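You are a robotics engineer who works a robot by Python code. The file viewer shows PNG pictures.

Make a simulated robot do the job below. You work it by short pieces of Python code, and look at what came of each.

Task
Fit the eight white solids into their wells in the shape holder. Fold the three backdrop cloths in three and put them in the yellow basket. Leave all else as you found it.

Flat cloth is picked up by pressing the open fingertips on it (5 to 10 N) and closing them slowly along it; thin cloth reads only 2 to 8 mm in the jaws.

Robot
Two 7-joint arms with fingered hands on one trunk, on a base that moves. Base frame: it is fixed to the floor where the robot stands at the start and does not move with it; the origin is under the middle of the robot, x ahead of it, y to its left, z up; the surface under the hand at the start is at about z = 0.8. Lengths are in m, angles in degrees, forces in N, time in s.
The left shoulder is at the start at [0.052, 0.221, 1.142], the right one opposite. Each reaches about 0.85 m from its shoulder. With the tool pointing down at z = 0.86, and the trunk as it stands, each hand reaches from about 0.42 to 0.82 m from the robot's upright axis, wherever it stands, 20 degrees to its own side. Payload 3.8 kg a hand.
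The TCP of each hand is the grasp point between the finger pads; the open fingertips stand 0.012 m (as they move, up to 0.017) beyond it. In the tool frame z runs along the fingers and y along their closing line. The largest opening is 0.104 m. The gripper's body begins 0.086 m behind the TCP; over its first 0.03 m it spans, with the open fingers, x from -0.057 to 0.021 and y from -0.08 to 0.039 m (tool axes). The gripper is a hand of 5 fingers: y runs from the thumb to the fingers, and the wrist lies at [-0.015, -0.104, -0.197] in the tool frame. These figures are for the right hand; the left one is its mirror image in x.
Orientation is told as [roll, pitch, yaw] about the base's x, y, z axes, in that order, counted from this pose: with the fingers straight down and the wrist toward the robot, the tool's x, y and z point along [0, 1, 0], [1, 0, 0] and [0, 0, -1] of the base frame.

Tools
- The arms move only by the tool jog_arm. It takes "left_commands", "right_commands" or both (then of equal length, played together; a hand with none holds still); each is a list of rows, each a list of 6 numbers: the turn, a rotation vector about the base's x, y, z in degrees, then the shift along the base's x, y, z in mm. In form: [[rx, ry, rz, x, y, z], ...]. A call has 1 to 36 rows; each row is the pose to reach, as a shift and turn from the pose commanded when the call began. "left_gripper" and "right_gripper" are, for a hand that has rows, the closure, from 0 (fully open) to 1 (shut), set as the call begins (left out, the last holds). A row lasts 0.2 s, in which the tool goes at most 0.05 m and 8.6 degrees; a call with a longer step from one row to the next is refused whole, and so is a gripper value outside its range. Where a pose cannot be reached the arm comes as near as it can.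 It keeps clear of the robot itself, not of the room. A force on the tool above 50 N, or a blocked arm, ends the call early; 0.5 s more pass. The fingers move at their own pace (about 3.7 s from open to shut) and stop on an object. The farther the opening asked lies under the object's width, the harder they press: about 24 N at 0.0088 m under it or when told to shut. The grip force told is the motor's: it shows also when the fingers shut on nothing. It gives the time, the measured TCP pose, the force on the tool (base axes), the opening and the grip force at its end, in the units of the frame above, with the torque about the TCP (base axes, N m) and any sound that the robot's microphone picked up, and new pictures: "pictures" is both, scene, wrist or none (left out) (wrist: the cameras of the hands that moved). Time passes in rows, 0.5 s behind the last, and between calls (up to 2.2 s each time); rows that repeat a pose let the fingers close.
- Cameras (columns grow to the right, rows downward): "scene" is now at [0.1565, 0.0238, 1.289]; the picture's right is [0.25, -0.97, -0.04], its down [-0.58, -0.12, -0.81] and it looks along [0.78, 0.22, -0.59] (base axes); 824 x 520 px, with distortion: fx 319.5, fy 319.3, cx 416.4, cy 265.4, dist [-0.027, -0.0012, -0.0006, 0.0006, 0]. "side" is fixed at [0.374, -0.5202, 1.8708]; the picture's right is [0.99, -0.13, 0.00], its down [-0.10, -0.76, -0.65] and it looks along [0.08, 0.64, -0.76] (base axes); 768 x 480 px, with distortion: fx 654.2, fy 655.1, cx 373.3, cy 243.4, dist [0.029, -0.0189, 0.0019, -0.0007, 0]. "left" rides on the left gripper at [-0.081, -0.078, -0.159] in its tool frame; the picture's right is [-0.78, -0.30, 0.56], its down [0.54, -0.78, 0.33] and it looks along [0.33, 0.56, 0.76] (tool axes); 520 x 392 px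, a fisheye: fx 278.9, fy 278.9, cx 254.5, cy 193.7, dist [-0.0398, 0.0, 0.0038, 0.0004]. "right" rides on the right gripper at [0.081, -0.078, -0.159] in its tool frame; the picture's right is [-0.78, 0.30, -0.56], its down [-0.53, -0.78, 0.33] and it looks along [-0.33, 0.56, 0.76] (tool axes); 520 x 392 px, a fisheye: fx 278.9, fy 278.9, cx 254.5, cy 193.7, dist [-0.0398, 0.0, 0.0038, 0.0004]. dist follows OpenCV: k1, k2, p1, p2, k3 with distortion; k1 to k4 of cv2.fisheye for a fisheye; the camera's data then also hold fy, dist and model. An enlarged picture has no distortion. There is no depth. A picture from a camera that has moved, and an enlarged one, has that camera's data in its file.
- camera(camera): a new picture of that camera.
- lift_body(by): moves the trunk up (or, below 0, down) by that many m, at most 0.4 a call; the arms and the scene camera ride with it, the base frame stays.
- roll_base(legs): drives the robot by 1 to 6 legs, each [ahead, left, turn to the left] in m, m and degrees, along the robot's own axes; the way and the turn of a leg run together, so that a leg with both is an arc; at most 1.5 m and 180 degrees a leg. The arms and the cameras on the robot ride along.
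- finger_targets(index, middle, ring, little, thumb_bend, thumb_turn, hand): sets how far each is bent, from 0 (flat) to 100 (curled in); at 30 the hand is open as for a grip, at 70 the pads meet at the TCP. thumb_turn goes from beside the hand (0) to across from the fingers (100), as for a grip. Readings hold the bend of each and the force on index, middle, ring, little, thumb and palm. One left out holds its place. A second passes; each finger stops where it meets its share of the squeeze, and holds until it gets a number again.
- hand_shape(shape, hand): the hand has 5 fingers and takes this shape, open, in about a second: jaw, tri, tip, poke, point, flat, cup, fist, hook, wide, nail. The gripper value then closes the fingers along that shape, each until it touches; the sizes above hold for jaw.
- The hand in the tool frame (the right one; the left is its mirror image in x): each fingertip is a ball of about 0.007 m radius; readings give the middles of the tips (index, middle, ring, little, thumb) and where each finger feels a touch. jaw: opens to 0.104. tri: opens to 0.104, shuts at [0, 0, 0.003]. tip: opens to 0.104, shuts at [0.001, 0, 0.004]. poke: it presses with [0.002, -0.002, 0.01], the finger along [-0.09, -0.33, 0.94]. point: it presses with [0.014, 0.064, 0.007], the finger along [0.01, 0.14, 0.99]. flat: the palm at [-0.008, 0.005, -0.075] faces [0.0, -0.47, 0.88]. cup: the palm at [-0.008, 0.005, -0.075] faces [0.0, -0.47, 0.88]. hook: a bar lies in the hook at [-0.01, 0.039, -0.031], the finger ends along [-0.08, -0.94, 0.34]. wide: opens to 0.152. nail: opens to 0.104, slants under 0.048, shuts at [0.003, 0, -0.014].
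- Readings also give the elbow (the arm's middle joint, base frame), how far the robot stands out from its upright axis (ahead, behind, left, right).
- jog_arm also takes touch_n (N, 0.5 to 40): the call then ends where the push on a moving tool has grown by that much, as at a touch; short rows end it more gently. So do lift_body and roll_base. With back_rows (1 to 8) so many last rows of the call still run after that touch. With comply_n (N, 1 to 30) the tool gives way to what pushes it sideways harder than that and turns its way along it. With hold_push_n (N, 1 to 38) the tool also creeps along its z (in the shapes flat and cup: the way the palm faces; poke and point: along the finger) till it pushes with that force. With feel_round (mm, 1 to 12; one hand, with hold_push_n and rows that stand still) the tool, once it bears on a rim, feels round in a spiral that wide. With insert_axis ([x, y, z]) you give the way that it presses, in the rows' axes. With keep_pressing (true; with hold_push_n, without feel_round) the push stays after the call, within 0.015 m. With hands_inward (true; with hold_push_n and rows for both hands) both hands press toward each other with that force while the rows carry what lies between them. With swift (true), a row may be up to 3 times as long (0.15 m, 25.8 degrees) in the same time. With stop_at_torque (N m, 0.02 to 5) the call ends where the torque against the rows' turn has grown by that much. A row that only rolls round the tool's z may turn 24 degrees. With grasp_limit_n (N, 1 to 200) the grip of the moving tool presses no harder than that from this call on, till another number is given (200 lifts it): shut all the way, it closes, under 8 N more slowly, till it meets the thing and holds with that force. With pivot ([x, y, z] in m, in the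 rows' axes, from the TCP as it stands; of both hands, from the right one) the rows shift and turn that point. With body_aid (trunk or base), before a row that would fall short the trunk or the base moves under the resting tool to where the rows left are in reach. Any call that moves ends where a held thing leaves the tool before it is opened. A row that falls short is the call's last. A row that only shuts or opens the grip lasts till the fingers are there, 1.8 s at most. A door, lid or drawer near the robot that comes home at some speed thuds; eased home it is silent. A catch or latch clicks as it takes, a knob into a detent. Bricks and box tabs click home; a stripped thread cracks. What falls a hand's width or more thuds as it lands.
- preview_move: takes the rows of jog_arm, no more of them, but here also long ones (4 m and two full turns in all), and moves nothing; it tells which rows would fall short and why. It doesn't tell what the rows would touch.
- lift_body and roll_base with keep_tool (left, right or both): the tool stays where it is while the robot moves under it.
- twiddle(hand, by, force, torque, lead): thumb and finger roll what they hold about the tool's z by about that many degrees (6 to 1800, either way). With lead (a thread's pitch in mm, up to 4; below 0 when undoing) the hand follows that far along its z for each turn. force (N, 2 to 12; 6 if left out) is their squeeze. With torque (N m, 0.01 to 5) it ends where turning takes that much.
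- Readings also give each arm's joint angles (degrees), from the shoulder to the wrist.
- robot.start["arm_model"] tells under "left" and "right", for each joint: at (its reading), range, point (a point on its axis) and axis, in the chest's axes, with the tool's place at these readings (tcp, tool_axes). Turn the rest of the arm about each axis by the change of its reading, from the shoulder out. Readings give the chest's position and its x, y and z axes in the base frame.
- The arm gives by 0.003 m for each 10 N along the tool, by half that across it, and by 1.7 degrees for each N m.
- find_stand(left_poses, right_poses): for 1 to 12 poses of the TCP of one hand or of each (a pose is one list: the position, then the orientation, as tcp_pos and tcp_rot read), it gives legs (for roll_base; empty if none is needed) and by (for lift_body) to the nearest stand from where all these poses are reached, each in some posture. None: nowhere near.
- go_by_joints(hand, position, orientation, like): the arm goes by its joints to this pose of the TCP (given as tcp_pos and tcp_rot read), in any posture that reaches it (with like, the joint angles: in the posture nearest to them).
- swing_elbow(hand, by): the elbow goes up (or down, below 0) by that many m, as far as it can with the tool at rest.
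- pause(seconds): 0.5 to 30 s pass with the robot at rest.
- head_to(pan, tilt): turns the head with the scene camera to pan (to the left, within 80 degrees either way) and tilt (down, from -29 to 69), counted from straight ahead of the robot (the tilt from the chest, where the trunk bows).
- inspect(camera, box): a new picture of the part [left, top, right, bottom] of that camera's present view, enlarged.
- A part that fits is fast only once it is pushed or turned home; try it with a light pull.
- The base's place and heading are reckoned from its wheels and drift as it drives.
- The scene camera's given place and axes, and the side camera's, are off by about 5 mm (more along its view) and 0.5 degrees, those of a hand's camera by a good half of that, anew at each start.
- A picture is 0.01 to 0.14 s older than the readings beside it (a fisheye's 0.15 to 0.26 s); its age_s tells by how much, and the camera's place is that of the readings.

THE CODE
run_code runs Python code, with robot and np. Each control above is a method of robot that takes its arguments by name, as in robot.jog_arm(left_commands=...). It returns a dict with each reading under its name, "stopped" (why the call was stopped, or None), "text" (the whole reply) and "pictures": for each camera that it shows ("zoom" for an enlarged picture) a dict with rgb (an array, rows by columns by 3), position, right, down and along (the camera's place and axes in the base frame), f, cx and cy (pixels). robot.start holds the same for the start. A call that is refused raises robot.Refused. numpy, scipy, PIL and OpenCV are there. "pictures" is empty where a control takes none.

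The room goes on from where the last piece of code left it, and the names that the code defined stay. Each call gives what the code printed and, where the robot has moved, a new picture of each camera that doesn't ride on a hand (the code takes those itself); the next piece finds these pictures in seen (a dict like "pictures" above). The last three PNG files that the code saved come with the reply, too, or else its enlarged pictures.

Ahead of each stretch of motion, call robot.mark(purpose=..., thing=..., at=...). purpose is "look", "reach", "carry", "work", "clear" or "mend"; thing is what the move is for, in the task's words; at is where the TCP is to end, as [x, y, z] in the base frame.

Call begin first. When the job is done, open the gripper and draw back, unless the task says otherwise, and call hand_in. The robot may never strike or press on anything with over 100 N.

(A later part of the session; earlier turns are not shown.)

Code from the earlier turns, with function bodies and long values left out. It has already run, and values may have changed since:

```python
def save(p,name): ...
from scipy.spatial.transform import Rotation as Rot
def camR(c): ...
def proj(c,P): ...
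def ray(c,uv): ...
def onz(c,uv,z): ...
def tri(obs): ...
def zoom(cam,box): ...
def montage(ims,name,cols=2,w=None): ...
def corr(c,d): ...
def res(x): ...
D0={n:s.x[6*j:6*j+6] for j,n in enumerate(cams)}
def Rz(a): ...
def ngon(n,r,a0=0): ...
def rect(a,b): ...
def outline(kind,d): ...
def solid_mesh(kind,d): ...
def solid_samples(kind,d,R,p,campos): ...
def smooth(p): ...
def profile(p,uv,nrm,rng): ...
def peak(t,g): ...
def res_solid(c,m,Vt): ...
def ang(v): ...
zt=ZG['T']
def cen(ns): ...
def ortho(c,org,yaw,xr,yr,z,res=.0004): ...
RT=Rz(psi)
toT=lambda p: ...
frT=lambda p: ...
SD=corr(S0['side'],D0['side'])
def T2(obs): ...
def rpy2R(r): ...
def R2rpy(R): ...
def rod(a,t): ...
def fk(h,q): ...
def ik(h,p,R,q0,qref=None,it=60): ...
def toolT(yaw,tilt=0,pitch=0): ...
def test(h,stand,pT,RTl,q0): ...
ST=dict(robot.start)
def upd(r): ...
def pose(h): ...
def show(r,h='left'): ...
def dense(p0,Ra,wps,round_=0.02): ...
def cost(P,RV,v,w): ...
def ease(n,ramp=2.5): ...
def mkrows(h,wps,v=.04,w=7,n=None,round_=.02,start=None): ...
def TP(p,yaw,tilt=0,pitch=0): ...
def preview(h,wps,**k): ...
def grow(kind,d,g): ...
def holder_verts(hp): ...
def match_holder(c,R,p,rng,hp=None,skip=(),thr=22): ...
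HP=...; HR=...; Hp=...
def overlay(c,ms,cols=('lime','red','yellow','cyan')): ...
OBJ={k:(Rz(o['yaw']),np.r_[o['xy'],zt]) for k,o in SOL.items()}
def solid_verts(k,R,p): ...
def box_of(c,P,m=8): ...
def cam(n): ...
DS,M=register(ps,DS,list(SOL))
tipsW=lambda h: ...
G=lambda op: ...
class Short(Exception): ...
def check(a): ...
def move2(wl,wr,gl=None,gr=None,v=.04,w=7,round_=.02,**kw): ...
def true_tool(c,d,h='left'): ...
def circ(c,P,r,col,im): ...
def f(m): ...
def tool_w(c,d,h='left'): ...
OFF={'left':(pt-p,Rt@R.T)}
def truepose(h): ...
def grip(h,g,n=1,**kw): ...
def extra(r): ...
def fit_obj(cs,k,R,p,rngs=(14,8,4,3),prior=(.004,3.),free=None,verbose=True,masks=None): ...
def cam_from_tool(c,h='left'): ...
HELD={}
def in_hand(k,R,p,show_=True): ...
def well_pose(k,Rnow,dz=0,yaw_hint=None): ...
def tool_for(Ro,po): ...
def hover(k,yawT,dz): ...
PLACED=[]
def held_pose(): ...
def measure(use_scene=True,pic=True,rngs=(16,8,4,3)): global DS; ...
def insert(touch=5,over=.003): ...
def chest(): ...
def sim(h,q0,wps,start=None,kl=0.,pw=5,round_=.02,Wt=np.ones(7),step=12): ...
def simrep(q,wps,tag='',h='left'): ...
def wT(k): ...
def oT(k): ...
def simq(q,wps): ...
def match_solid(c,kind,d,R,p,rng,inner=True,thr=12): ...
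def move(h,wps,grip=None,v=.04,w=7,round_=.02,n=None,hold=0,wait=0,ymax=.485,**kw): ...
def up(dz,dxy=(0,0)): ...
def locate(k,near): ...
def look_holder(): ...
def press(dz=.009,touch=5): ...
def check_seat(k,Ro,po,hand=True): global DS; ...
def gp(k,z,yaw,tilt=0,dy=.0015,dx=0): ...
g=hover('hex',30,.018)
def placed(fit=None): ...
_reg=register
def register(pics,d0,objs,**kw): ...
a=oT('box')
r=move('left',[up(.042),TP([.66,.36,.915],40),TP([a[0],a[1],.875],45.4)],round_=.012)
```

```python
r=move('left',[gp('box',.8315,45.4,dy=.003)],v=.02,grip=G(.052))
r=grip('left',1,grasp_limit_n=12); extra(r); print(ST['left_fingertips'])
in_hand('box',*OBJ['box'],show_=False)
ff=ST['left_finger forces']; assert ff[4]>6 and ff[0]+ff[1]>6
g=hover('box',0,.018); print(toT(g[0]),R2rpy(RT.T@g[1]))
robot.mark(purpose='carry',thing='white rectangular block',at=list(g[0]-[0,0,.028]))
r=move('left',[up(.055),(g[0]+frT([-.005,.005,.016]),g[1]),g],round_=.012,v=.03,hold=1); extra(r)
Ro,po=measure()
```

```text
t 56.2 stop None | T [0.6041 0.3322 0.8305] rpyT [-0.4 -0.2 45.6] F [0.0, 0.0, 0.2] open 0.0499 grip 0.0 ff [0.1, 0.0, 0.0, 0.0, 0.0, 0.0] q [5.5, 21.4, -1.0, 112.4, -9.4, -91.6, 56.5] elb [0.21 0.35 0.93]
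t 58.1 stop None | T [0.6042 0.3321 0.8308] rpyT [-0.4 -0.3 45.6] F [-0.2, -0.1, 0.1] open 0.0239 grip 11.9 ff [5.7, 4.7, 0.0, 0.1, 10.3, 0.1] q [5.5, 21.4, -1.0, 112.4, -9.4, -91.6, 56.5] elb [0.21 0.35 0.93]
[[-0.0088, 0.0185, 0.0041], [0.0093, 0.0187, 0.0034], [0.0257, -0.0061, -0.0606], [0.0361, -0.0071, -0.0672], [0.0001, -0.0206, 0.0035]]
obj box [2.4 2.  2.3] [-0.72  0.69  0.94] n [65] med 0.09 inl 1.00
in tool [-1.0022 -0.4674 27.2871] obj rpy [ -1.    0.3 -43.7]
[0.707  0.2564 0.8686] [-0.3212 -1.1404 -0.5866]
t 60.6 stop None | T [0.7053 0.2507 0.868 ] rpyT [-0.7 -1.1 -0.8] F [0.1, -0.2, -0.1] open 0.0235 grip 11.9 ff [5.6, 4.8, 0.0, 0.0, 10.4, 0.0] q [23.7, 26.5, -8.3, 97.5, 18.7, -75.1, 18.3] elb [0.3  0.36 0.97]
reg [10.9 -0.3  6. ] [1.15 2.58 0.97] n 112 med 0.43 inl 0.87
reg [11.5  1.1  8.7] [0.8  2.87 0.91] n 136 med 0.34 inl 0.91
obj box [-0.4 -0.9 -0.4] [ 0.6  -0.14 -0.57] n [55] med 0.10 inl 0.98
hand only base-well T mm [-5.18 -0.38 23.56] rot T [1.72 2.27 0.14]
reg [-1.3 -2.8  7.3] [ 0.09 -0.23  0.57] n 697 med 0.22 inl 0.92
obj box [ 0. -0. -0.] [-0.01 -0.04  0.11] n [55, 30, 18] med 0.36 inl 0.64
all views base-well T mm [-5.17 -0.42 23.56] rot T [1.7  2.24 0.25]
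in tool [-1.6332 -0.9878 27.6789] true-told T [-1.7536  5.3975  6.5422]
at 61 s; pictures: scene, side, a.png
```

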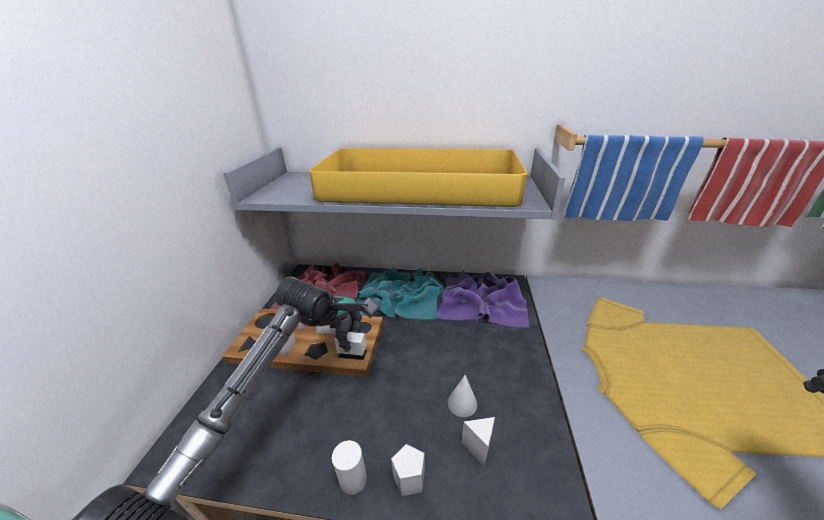

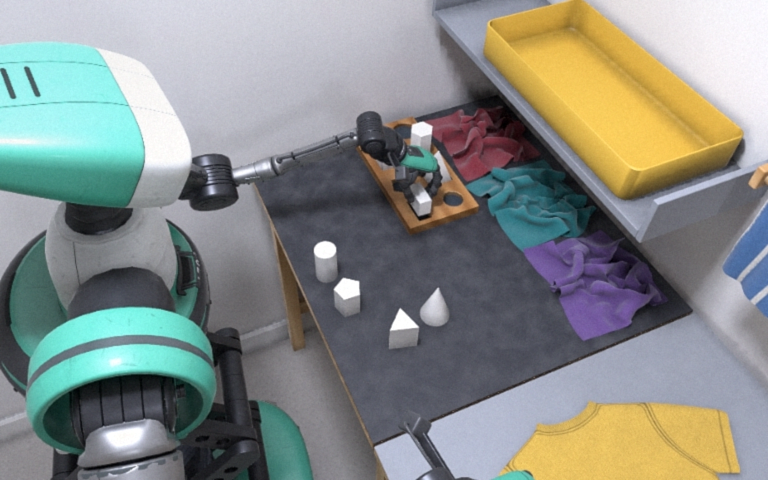

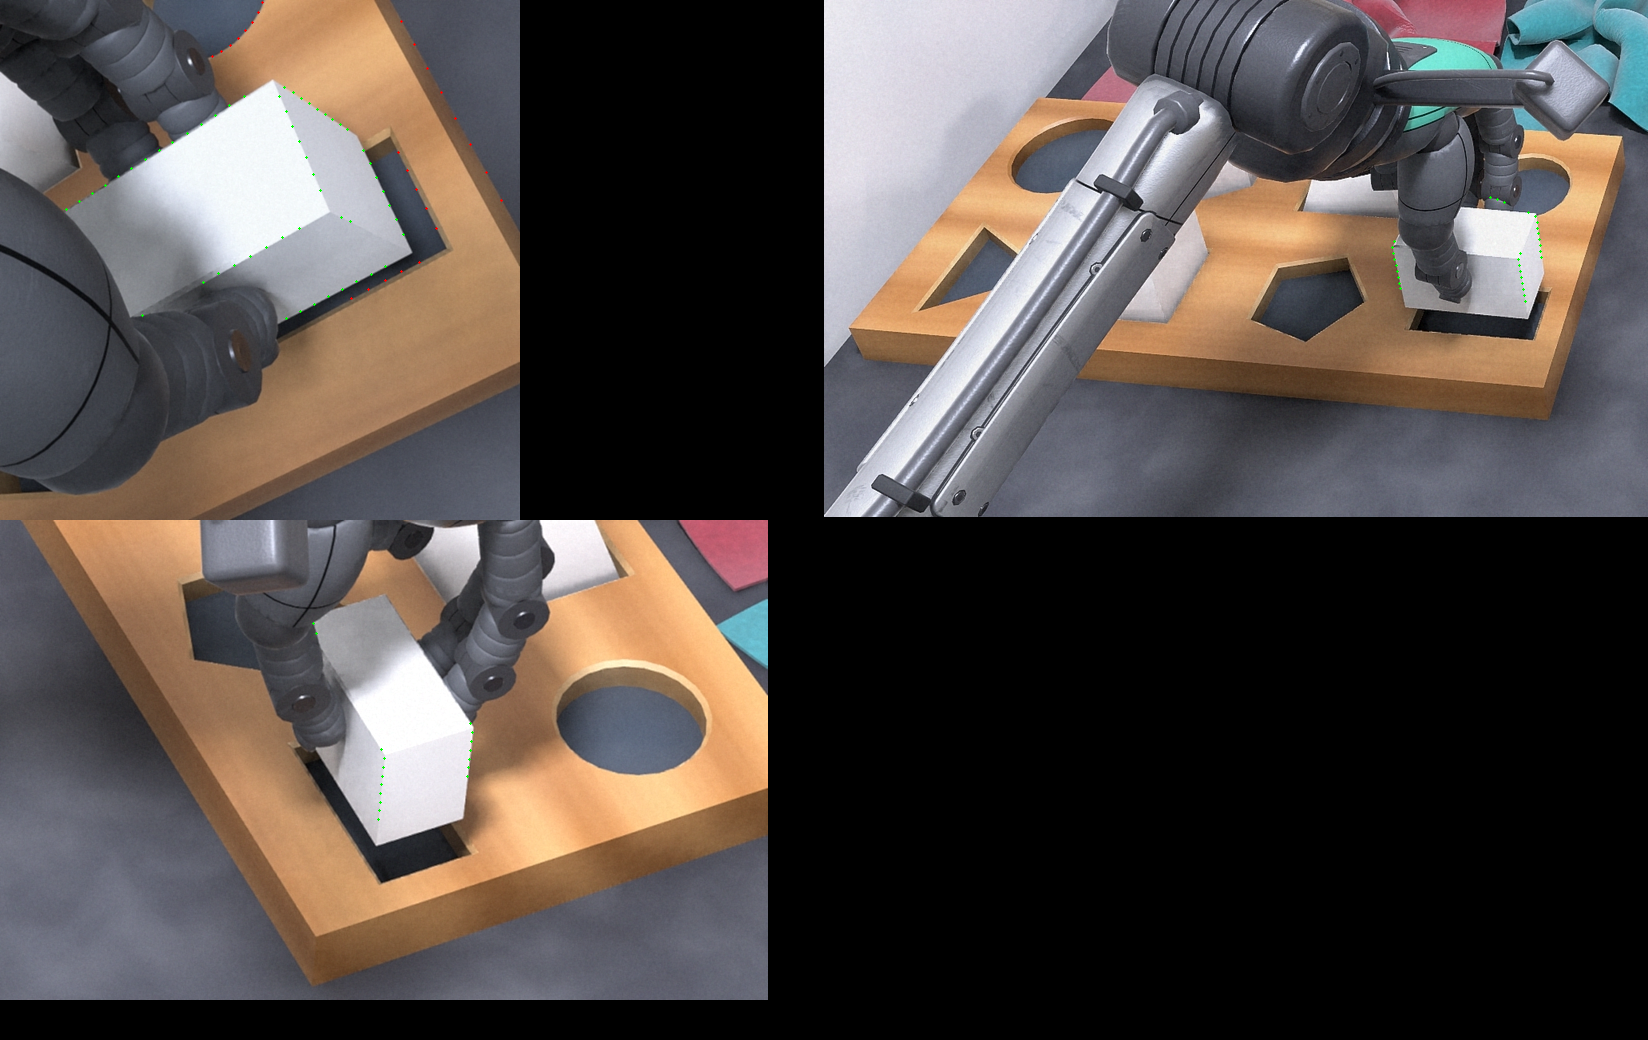

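```python
def measure2(init=None):
    global DS
    k=HELD['k']; others=[o for o in OBJ if o!=k]; wp=well_pose(k,np.eye(3))[1]
    Ro,po=init or held_pose(); Vs=solid_verts(k,Ro,po); HV=holder_verts(HP)[0]@HR.T+Hp
    s_=cam('scene'); za=zoom('scene',box_of(corr(s_,DS),np.r_[HV,Vs],5)); DS,_=register([za,s_],DS,others,rngs=(6,3,2.5),skip=PLACED,verbose=False)
    reg=np.r_[Vs,wp+np.c_[rect(.1,.1),np.zeros(4)]]
    zc=zoom('scene',box_of(corr(s_,DS),reg,4)); zb=corr(zoom('side',box_of(SD,reg,8)),D0['side'])
    db,_=register([zb],np.zeros(6),[],rngs=(5,3),prior=(.0005,.03),skip=PLACED,verbose=False)
    cs=[corr(zc,DS),corr(zb,db)]; Ro,po,M=fit_obj(cs,k,Ro,po,rngs=(20,12,6,4,3),prior=(.004,1.5))
    def err(Ro,po,tag):
        Rw,pw=well_pose(k,Ro); print(tag,'base-well T mm',(toT(po-pw)*1000).round(2),'rot T',np.degrees(toT(Rot.from_matrix(Ro@Rw.T).as_rotvec())).round(2))
    err(Ro,po,'scene+side')
    # hand camera: solid relative to the camera, then the tool's true pose from the solid
    c=cam('left'); d=np.r_[.004,.005,-.001,np.radians([-.1,.45,.15])]; p,R=pose('left'); pt,Rt=tool_w(c,d)
    Rh,ph=Rt@HELD['R'],pt+Rt@HELD['p']; z1=zoom('left',box_of(corr(c,d),np.r_[solid_verts(k,Rh,ph),wp+np.c_[rect(.07,.07),np.zeros(4)]],8))
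    Rh,ph,Mh=fit_obj([corr(z1,d)],k,Rh,ph,rngs=(16,8,4,3),verbose=False); Rrel,prel=Rt.T@Rh,Rt.T@(ph-pt)
    d[:3]+=po-ph
    d,Mr=register([c,z1],d,others,rngs=(8,4,3),prior=(.002,.15),skip=PLACED); pt,Rt=tool_w(c,d); err(Rt@Rrel,pt+Rt@prel,'hand      ')
    cs=[corr(z1,d)]+cs; Ro,po,M=fit_obj(cs,k,Ro,po,rngs=(6,4,3)); err(Ro,po,'all       ')
    OFF['left']=(pt-p,Rt@R.T); HELD.update(R=Rt.T@Ro,p=Rt.T@(po-pt)); print('in tool',HELD['p']*1000,'true-told T',toT(OFF['left'][0])*1000)
    montage([overlay(c_,[m['alluv'],m['uv']],('red','lime')) for c_,m in M],'a.png',2); return Ro,po
Rw,pw=well_pose('box',Ro,.018)
Ro,po=measure2((Rw,pw+frT([-.003,0,0])))
```

```text
obj box [ 0.2 -1.5 -2.3] [ 0.56 -0.12 -0.68] n [68, 69] med 0.38 inl 0.79
scene+side base-well T mm [-3.17 -1.33 15.75] rot T [ 0.51 -0.27 -0.68]
reg [5.3 6.2 3. ] [-0.15  0.89  0.84] n 143 med 0.38 inl 0.86
hand       base-well T mm [-4.13  1.39 17.73] rot T [0.27 0.61 0.07]
obj box [ 0.1  0.1 -0.1] [-0.16  0.55 -0.17] n [27, 69, 69] med 0.50 inl 0.65
all        base-well T mm [-3.21 -1.31 15.62] rot T [ 0.5   0.3  -0.86]
in tool [-4.2246 -0.0297 29.8995] true-told T [-1.5569  7.8227  0.7925]
at 61 s; pictures: a.png
```

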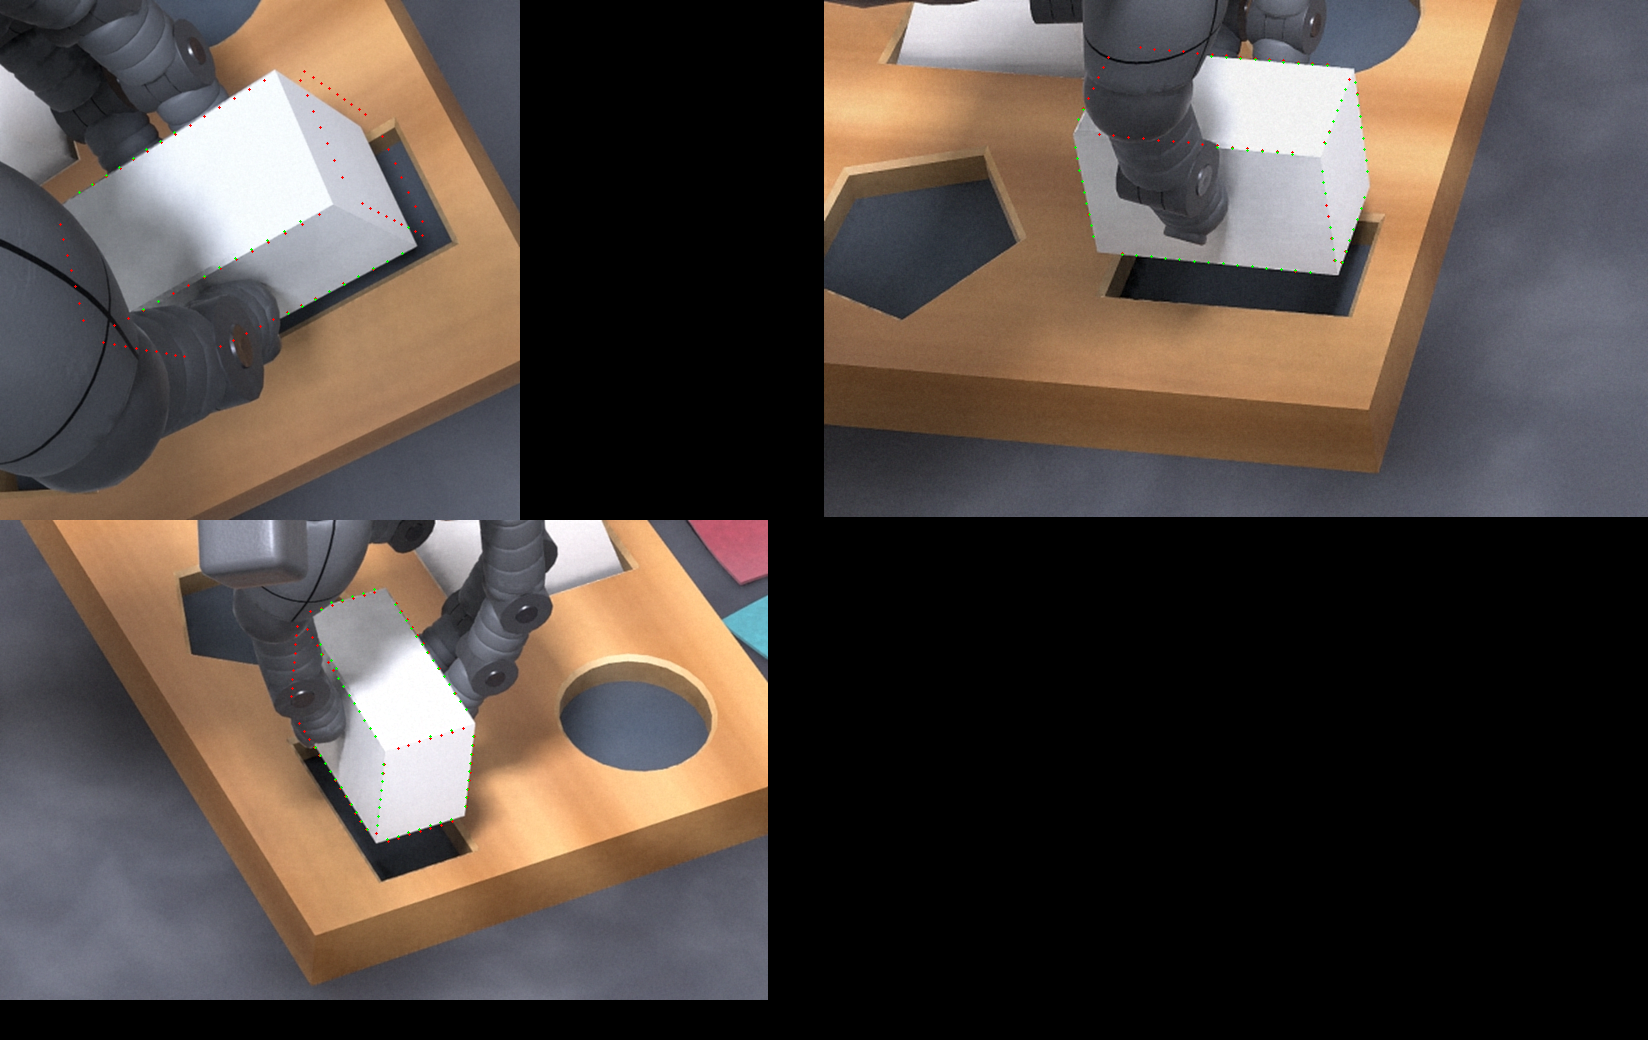

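```python
r=insert(touch=6); Ro,po=check_seat('box',*held_pose(),hand=False)
```

```text
t 62.6 stop None | T [0.7083 0.2518 0.8425] rpyT [-1.3 -1.4  0.3] F [1.6, 0.3, 3.4] open 0.0248 grip 11.6 ff [6.5, 6.2, 0.1, 0.0, 11.3, 0.0] q [22.4, 25.4, -8.6, 94.4, 17.3, -70.7, 19.0] elb [0.29 0.36 0.96]
base above well top (mm) -9.830831828843367
obj box [-0.7  0.4  0.3] [ 0.11  0.24 -1.09] n [45, 53] med 0.14 inl 0.89
box base-well T mm [-0.53  0.14 -9.52] rot T [ 0.1   0.19 -0.85]
at 63 s; pictures: scene, side, a.png
```

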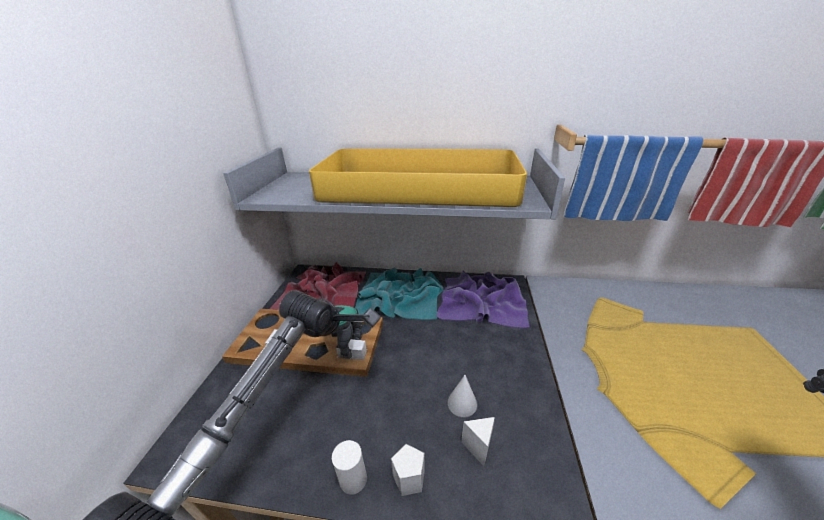

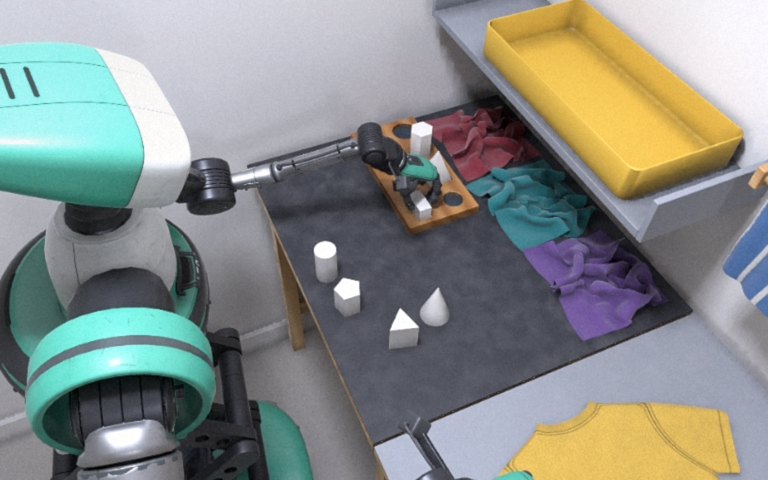

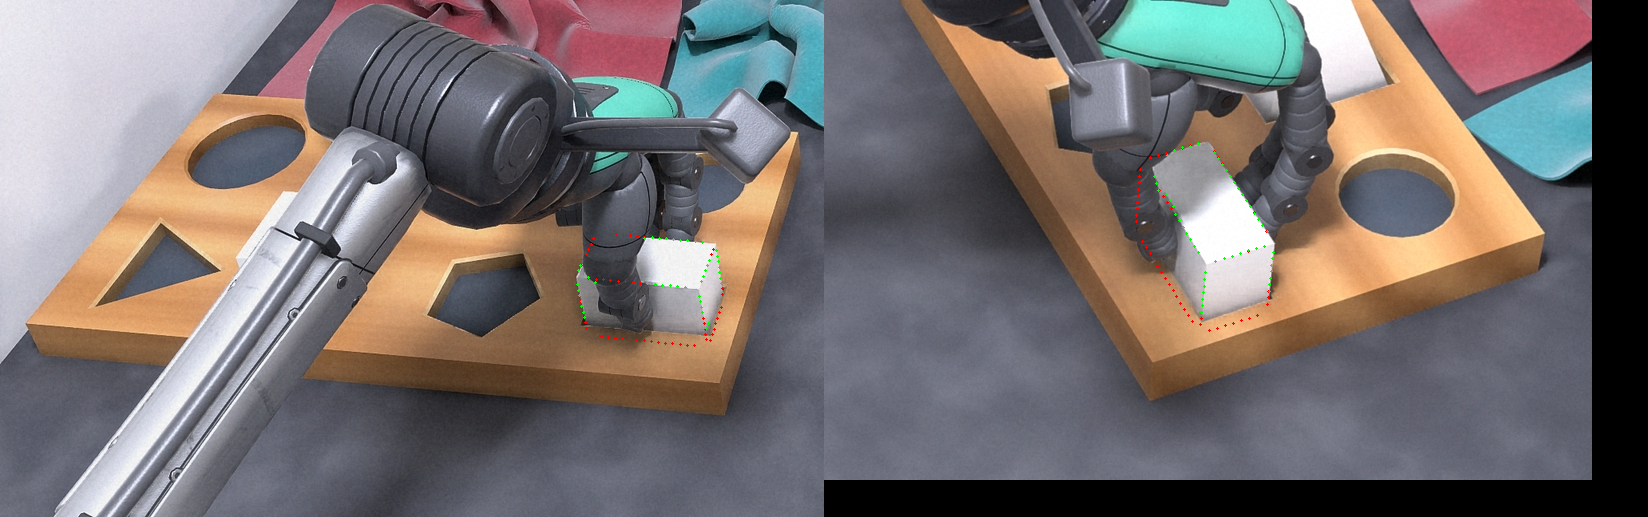

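```python
OFF['left']=(frT([-.0005,.0048,-.002]),OFF['left'][1])
def cyc(q,cur,cy,k,y0,y1,h_,tl=0,ct=0,zp=.906,mid=None):
    a=oT(k); b=wT(k)
    q=simrep(q,[TP([cur[0],cur[1],.91],cy,ct)]+(mid or [])+[TP([a[0],a[1],zp],y0,tl),TP([a[0],a[1],zt+h_],y0,tl)],k+' pick %g'%y0)
    q=simrep(q,[TP([a[0]+.02,a[1],zt+h_+.04],y0,tl),TP([b[0],b[1],.875+h_],y1,tl),TP([b[0],b[1],.813+h_],y1,tl)],k+' put %g'%y1); return q,b,y1
q0=np.array(ST['left_joint angles']); cur=wT('box')
for y0,y1 in ((16,54),(16,-18),(-56,-18),(-56,54)):
    s1=cyc(q0,cur,0,'pent',y0,y1,.047,zp=.885,mid=[TP([.55,.11,.90],y0*.8)])
    for yc in (-30,-50): cyc(*s1,'cyl',yc,10,.066,mid=[TP([.55,.2,.91],yc*.8)])
    print()
for yc in (-20,-30,-50): cyc(q0,cur,0,'cyl',yc,10,.066)
```

```text
pent pick 16 q [   5.   22.  -41.  131.  -18. -102.   63.] elbow end [0.2  0.34 0.93] max y 0.37 min z 0.93 q4 95..133 q6 min -107 q2 min 21
pent put 54 q [ 30.  20.  -7.  87. -11. -93.  60.] elbow end [0.32 0.33 0.97] max y 0.33 min z 0.93 q4 87..132 q6 min -108 q2 min 19
cyl pick -30 q [-19.  50.  -3. 143.  32. -66.  20.] elbow end [0.15 0.48 1.02] max y 0.48 min z 0.96 q4 88..145 q6 min -99 q2 min 20
cyl put 10 q [ 49.  33. -34.  72.  25. -69.  37.] elbow end [0.38 0.37 1.04] max y 0.48 min z 1.02 q4 72..143 q6 min -79 q2 min 33
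cyl pick -50 q [-18.  56.  -1. 138.  53. -60.  -4.] elbow end [0.16 0.5  1.04] max y 0.50 min z 0.96 q4 88..140 q6 min -99 q2 min 20
cyl put 10 q [ 50.  34. -35.  72.  26. -69.  37.] elbow end [0.38 0.37 1.04] max y 0.50 min z 1.04 q4 72..138 q6 min -77 q2 min 34

pent pick 16 q [   5.   22.  -41.  131.  -18. -102.   63.] elbow end [0.2  0.34 0.93] max y 0.37 min z 0.93 q4 95..133 q6 min -107 q2 min 21
pent put -18 q [ 25.  47. -12.  87.  51. -62.  -4.] elbow end [0.29 0.45 1.02] max y 0.45 min z 0.93 q4 87..133 q6 min -106 q2 min 20
cyl pick -30 q [-15.  67. -10. 143.  32. -58.  35.] elbow end [0.19 0.52 1.09] max y 0.52 min z 1.03 q4 89..145 q6 min -69 q2 min 48
cyl put 10 q [ 51.  35. -38.  72.  28. -68.  39.] elbow end [0.38 0.38 1.05] max y 0.52 min z 1.05 q4 72..143 q6 min -77 q2 min 35
cyl pick -50 q [-16.  71.  -6. 138.  54. -49.   6.] elbow end [0.2  0.52 1.1 ] max y 0.53 min z 1.03 q4 88..140 q6 min -67 q2 min 48
cyl put 10 q [ 51.  35. -38.  72.  28. -68.  39.] elbow end [0.38 0.38 1.05] max y 0.53 min z 1.05 q4 72..138 q6 min -76 q2 min 35

pent pick -56 q [ 10.  49. -31. 131.  43. -64.   2.] elbow end [0.24 0.45 1.01] max y 0.45 min z 0.97 q4 95..133 q6 min -82 q2 min 26
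pent put -18 q [ 29.  56. -25.  87.  58. -55.   2.] elbow end [0.29 0.47 1.06] max y 0.49 min z 1.01 q4 87..131 q6 min -68 q2 min 49
cyl pick -30 q [  2.  81. -29. 143.  31. -51.  48.] elbow end [0.23 0.53 1.14] max y 0.53 min z 1.06 q4 89..145 q6 min -61 q2 min 57
cyl put 10 q [ 53.  37. -43.  72.  30. -67.  41.] elbow end [0.38 0.38 1.06] max y 0.53 min z 1.06 q4 72..143 q6 min -75 q2 min 37
cyl pick -50 q [  4.  84. -29. 138.  53. -39.  17.] elbow end [0.23 0.53 1.16] max y 0.54 min z 1.06 q4 88..140 q6 min -60 q2 min 57
cyl put 10 q [ 53.  37. -43.  72.  30. -67.  41.] elbow end [0.38 0.38 1.06] max y 0.53 min z 1.06 q4 72..138 q6 min -74 q2 min 37

pent pick -56 q [ 10.  49. -31. 131.  43. -64.   2.] elbow end [0.24 0.45 1.01] max y 0.45 min z 0.97 q4 95..133 q6 min -82 q2 min 26
pent put 54 q [ 38.  40. -32.  87.  13. -93.  80.] elbow end [0.34 0.41 1.03] max y 0.47 min z 1.01 q4 87..131 q6 min -100 q2 min 40
cyl pick -30 q [ 11.  83. -39. 143.  30. -50.  51.] elbow end [0.23 0.53 1.15] max y 0.53 min z 1.03 q4 88..145 q6 min -98 q2 min 41
cyl put 10 q [ 54.  38. -46.  72.  32. -66.  42.] elbow end [0.39 0.39 1.07] max y 0.53 min z 1.07 q4 72..143 q6 min -74 q2 min 38
cyl pick -50 q [ 14.  86. -39. 138.  53. -38.  18.] elbow end [0.23 0.53 1.17] max y 0.54 min z 1.03 q4 88..140 q6 min -98 q2 min 41
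cyl put 10 q [ 54.  38. -45.  72.  32. -66.  42.] elbow end [0.39 0.39 1.07] max y 0.53 min z 1.07 q4 72..138 q6 min -73 q2 min 38

cyl pick -20 q [-18.  48.  -7. 144.  22. -71.  31.] elbow end [0.15 0.47 1.01] max y 0.47 min z 0.97 q4 95..146 q6 min -84 q2 min 26
cyl put 10 q [ 49.  32. -33.  72.  24. -69.  36.] elbow end [0.38 0.37 1.04] max y 0.47 min z 1.01 q4 72..144 q6 min -82 q2 min 32
cyl pick -30 q [-19.  50.  -3. 143.  32. -66.  20.] elbow end [0.15 0.48 1.02] max y 0.48 min z 0.97 q4 95..145 q6 min -83 q2 min 26
cyl put 10 q [ 49.  33. -33.  72.  25. -69.  36.] elbow end [0.38 0.37 1.04] max y 0.48 min z 1.02 q4 72..143 q6 min -80 q2 min 33
cyl pick -50 q [-18.  55.  -0. 138.  53. -61.  -5.] elbow end [0.16 0.49 1.04] max y 0.50 min z 0.97 q4 95..140 q6 min -82 q2 min 26
cyl put 10 q [ 50.  33. -35.  72.  26. -69.  37.] elbow end [0.38 0.37 1.04] max y 0.50 min z 1.03 q4 72..138 q6 min -77 q2 min 33
at 63 s; pictures: none, as the robot has not moved
```

```python
placed(); a=oT('pent')
robot.mark(purpose='clear',thing='white rectangular block',at=list(up(.05)[0]))
r=grip('left',G(.044))
robot.mark(purpose='reach',thing='white pentagonal prism',at=list(frT([a[0],a[1],.848])))
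r=move('left',[up(.062),TP([.56,.12,.908],14),gp('pent',.887,16)],round_=.014,grip=G(.072))
locate('pent',list(OBJ))
```

```text
t 64.3 stop None | T [0.7083 0.2522 0.8396] rpyT [-1.3 -1.3  0.3] F [-0.1, 0.0, 0.2] open 0.0437 grip 0.0 ff [0.0, 0.1, 0.0, 0.0, 0.0, 0.0] q [22.3, 25.4, -8.6, 94.1, 17.3, -70.6, 18.9] elb [0.29 0.36 0.96]
t 67.4 stop None | T [0.4758 0.0899 0.8895] rpyT [-0.2 -1.  15. ] F [-0.1, 0.2, 0.0] open 0.0699 grip 0.0 ff [0.1, 0.0, 0.0, 0.0, 0.0, 0.0] q [5.9, 16.2, -38.3, 135.2, -21.3, -106.8, 54.7] elb [0.2  0.31 0.92]
reg [ 5.3  3.9 -4.6] [ 0.31  0.43 -0.3 ] n 282 med 0.14 inl 0.97
reg [ 6.   3.8 -4.4] [ 0.47  0.58 -0.42] n 429 med 0.25 inl 0.95
true-told T [ 1.3777  3.9043 -4.8319] pent in tool [ 0.3933 -4.1842 83.1036]
at 67 s; pictures: scene, side, a.png
```

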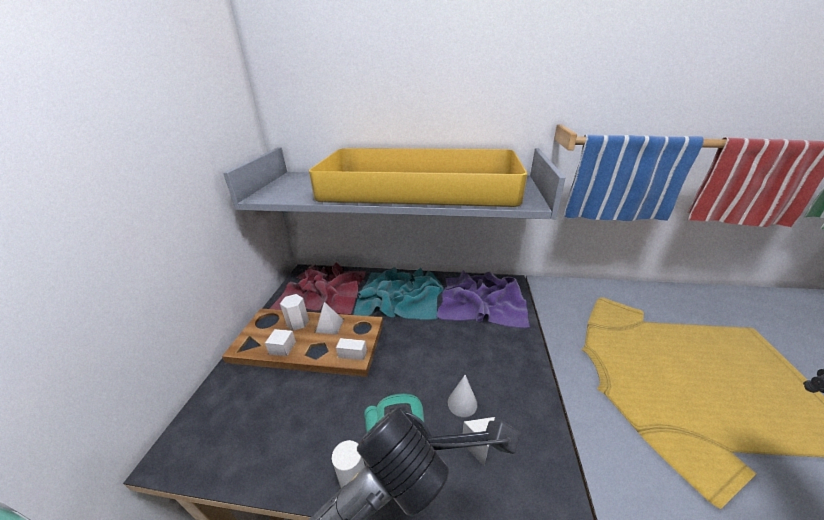

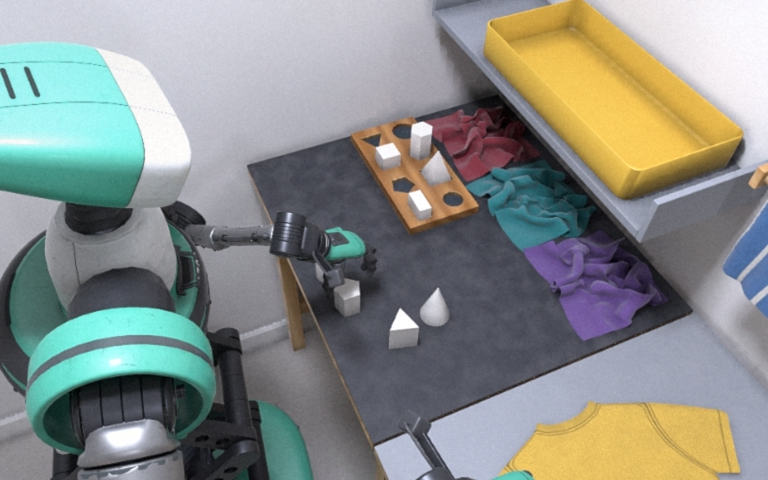

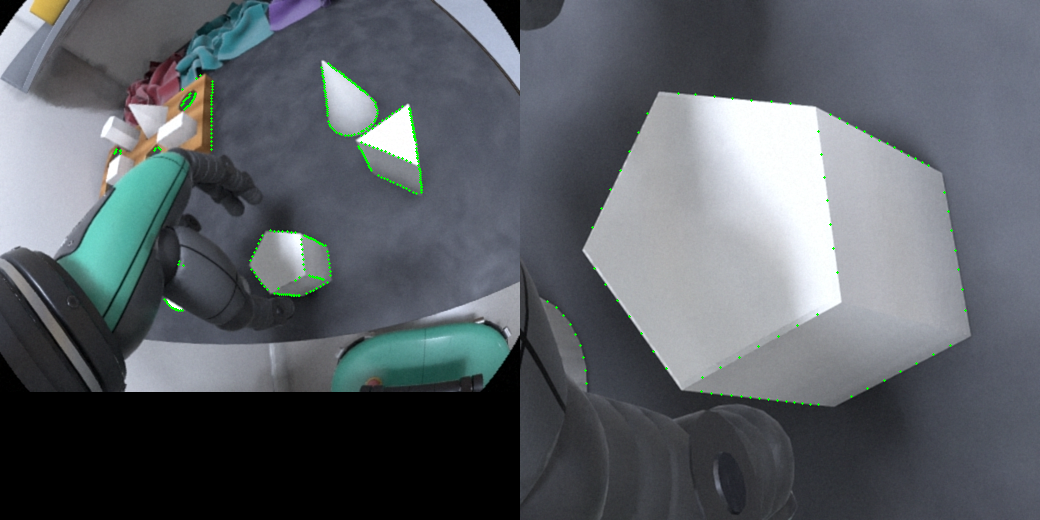

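```python
r=move('left',[gp('pent',.848,16,dy=.001)],v=.02)
r=grip('left',1,grasp_limit_n=12); extra(r); print(ST['left_fingertips'])
in_hand('pent',*OBJ['pent'])
```

```text
t 68.3 stop None | T [0.4731 0.0907 0.8518] rpyT [-0.5 -0.3 16.3] F [-0.2, -0.5, 0.5] open 0.0699 grip 0.0 ff [0.0, 0.0, 0.1, 0.0, 0.1, 0.0] q [1.9, 17.4, -38.3, 131.7, -22.2, -100.8, 58.7] elb [0.19 0.32 0.92]
t 70.4 stop None | T [0.4738 0.0902 0.8518] rpyT [-0.6 -0.4 16.3] F [0.2, -0.2, 0.4] open 0.0377 grip 12.2 ff [5.4, 5.4, 0.1, 0.0, 11.1, 0.1] q [1.9, 17.4, -38.3, 131.6, -22.2, -100.8, 58.7] elb [0.19 0.32 0.92]
[[-0.0091, 0.0241, 0.0044], [0.0086, 0.0258, 0.004], [0.0253, -0.007, -0.0607], [0.0361, -0.0069, -0.067], [0.0006, -0.0281, 0.0033]]
obj pent [ 0.5 -0.9  0.2] [-0.11  0.32 -0.64] n [60] med 0.08 inl 1.00
in tool [-0.7036 -1.6137 45.2292] obj rpy [ 0.3  0.  87.3]
at 70 s; pictures: scene, side, a.png
```

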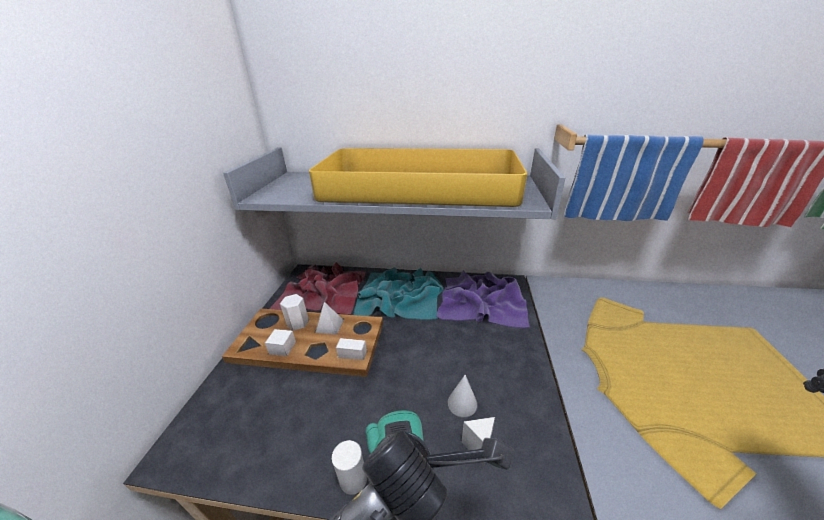

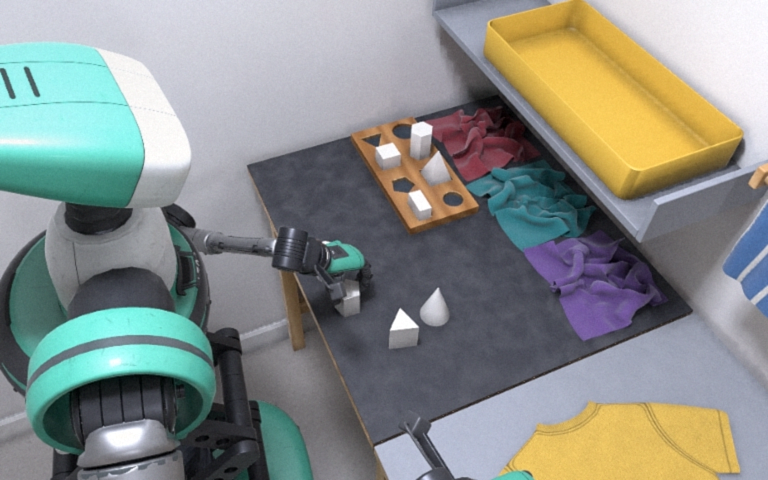

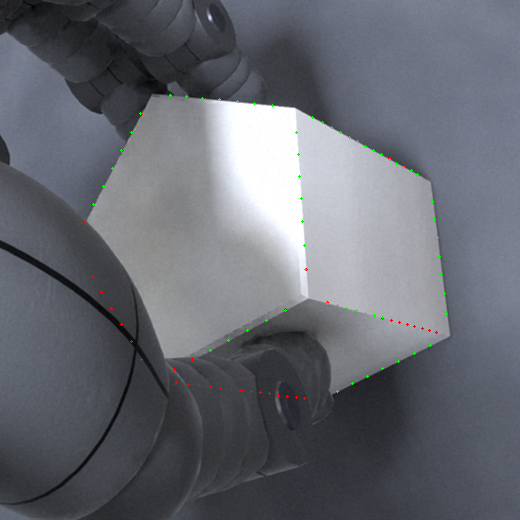

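```python
g=hover('pent',54,.018); print(toT(g[0]),R2rpy(RT.T@g[1]))
robot.mark(purpose='carry',thing='white pentagonal prism',at=list(g[0]-[0,0,.028]))
r=move('left',[up(.035,(.005,0)),TP([.565,.11,.91],24),(g[0]+frT([-.01,0,.033]),g[1]),g],round_=.014,v=.035,hold=1); extra(r)
Ro,po=measure2()
```

```text
[0.7071 0.3407 0.8866] [ 0.0313 -0.4904 54.6255]
t 73.9 stop None | T [0.7053 0.3373 0.8915] rpyT [-0.3 -0.6 55.1] F [-0.2, -0.1, -0.4] open 0.0375 grip 12.1 ff [5.3, 5.3, 0.0, 0.0, 10.9, 0.0] q [31.5, 17.3, -3.9, 90.4, -15.3, -97.5, 57.2] elb [0.33 0.31 0.97]
obj pent [-4.1 -1.2  2. ] [-0.33 -0.57  0.61] n [49, 80] med 0.24 inl 0.87
scene+side base-well T mm [-4.54  0.64 20.13] rot T [ 0.04 -0.36  0.66]
reg [ 1.5  6.9 -1.3] [-0.14  0.45  0.24] n 157 med 0.18 inl 0.99
hand       base-well T mm [-4.67  0.07 20.47] rot T [-0.1  -0.42  0.7 ]
obj pent [-0.1 -0.2  0.1] [ 0.01 -0.09 -0.09] n [47, 48, 83] med 0.26 inl 0.88
all        base-well T mm [-4.66  0.43 20.25] rot T [ 0.02 -0.45  0.57]
in tool [-0.2589 -1.117  45.7374] true-told T [-2.6958  3.2707 -2.1871]
at 74 s; pictures: scene, side, a.png
```

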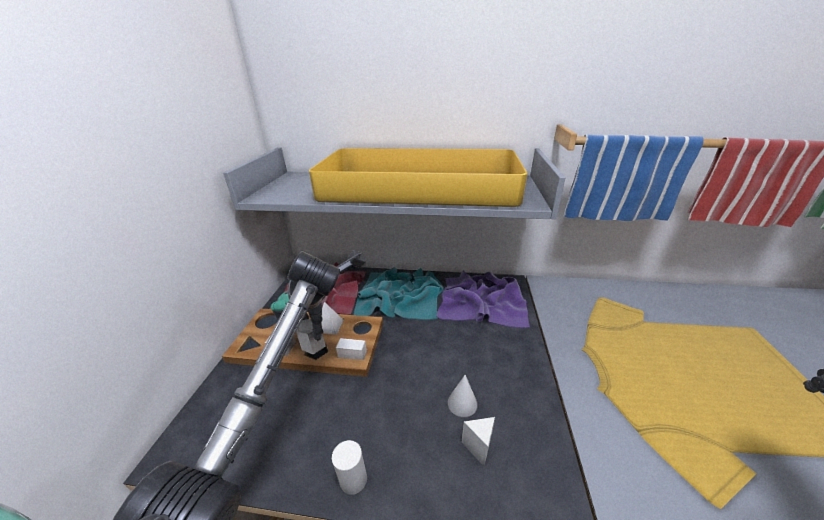

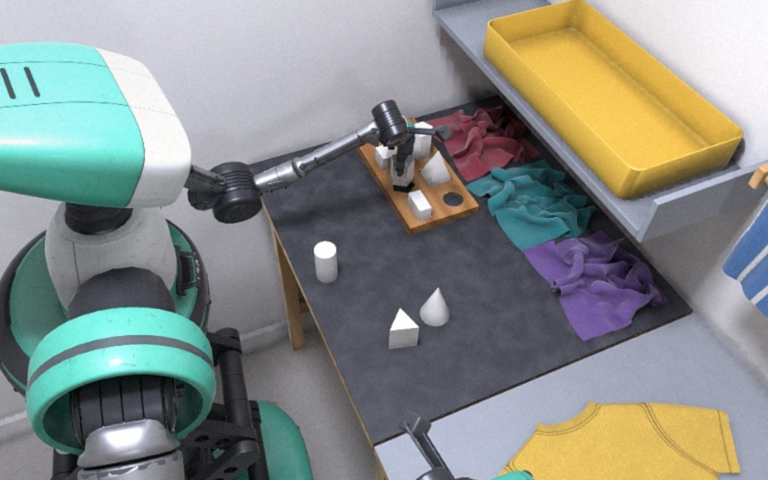

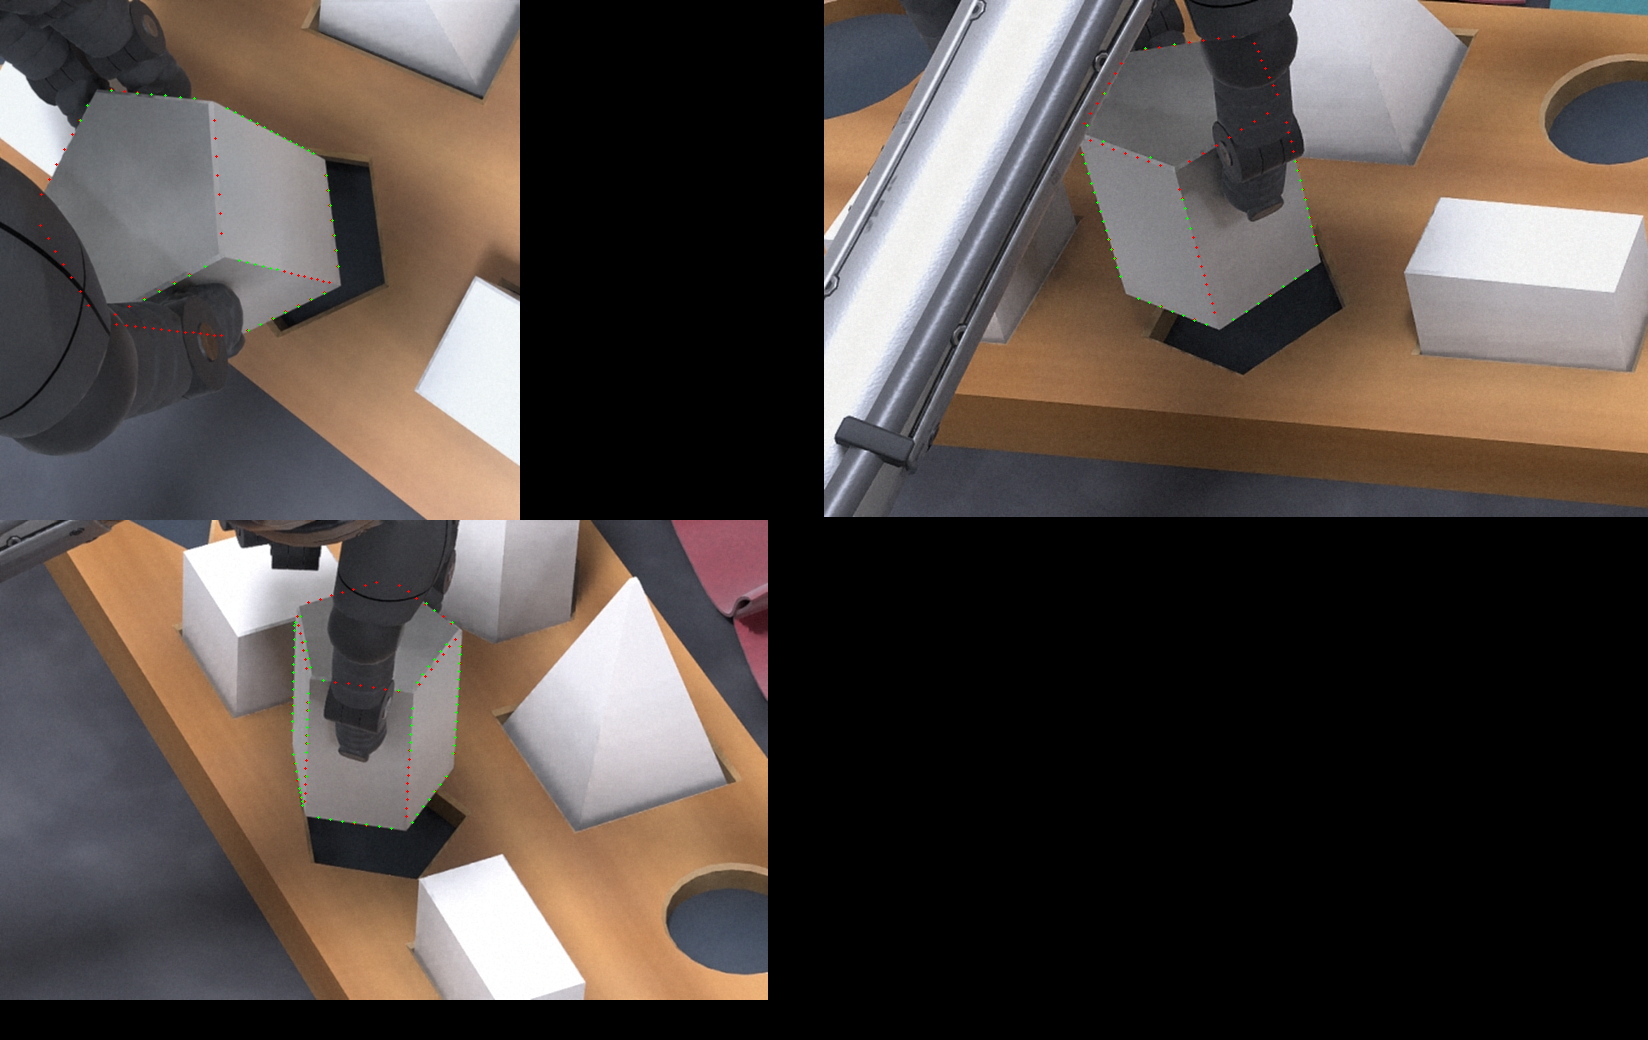

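```python
r=insert(touch=6); Ro,po=check_seat('pent',*held_pose(),hand=False)
```

```text
t 76.2 stop None | T [0.7106 0.3365 0.8617] rpyT [-0.3 -0.5 54.6] F [-0.7, 0.2, 5.2] open 0.037 grip 12.3 ff [6.0, 5.9, 0.1, 0.1, 12.0, 0.0] q [30.5, 16.6, -4.2, 86.3, -15.7, -92.8, 58.6] elb [0.32 0.31 0.97]
base above well top (mm) -9.547614140061999
obj pent [-0.5  0.3  1.8] [-2.19  0.96  0.28] n [38, 57] med 0.32 inl 0.84
pent base-well T mm [-0.62 -0.89 -7.72] rot T [-1.91  1.14  0.36]
at 76 s; pictures: scene, side, a.png
```

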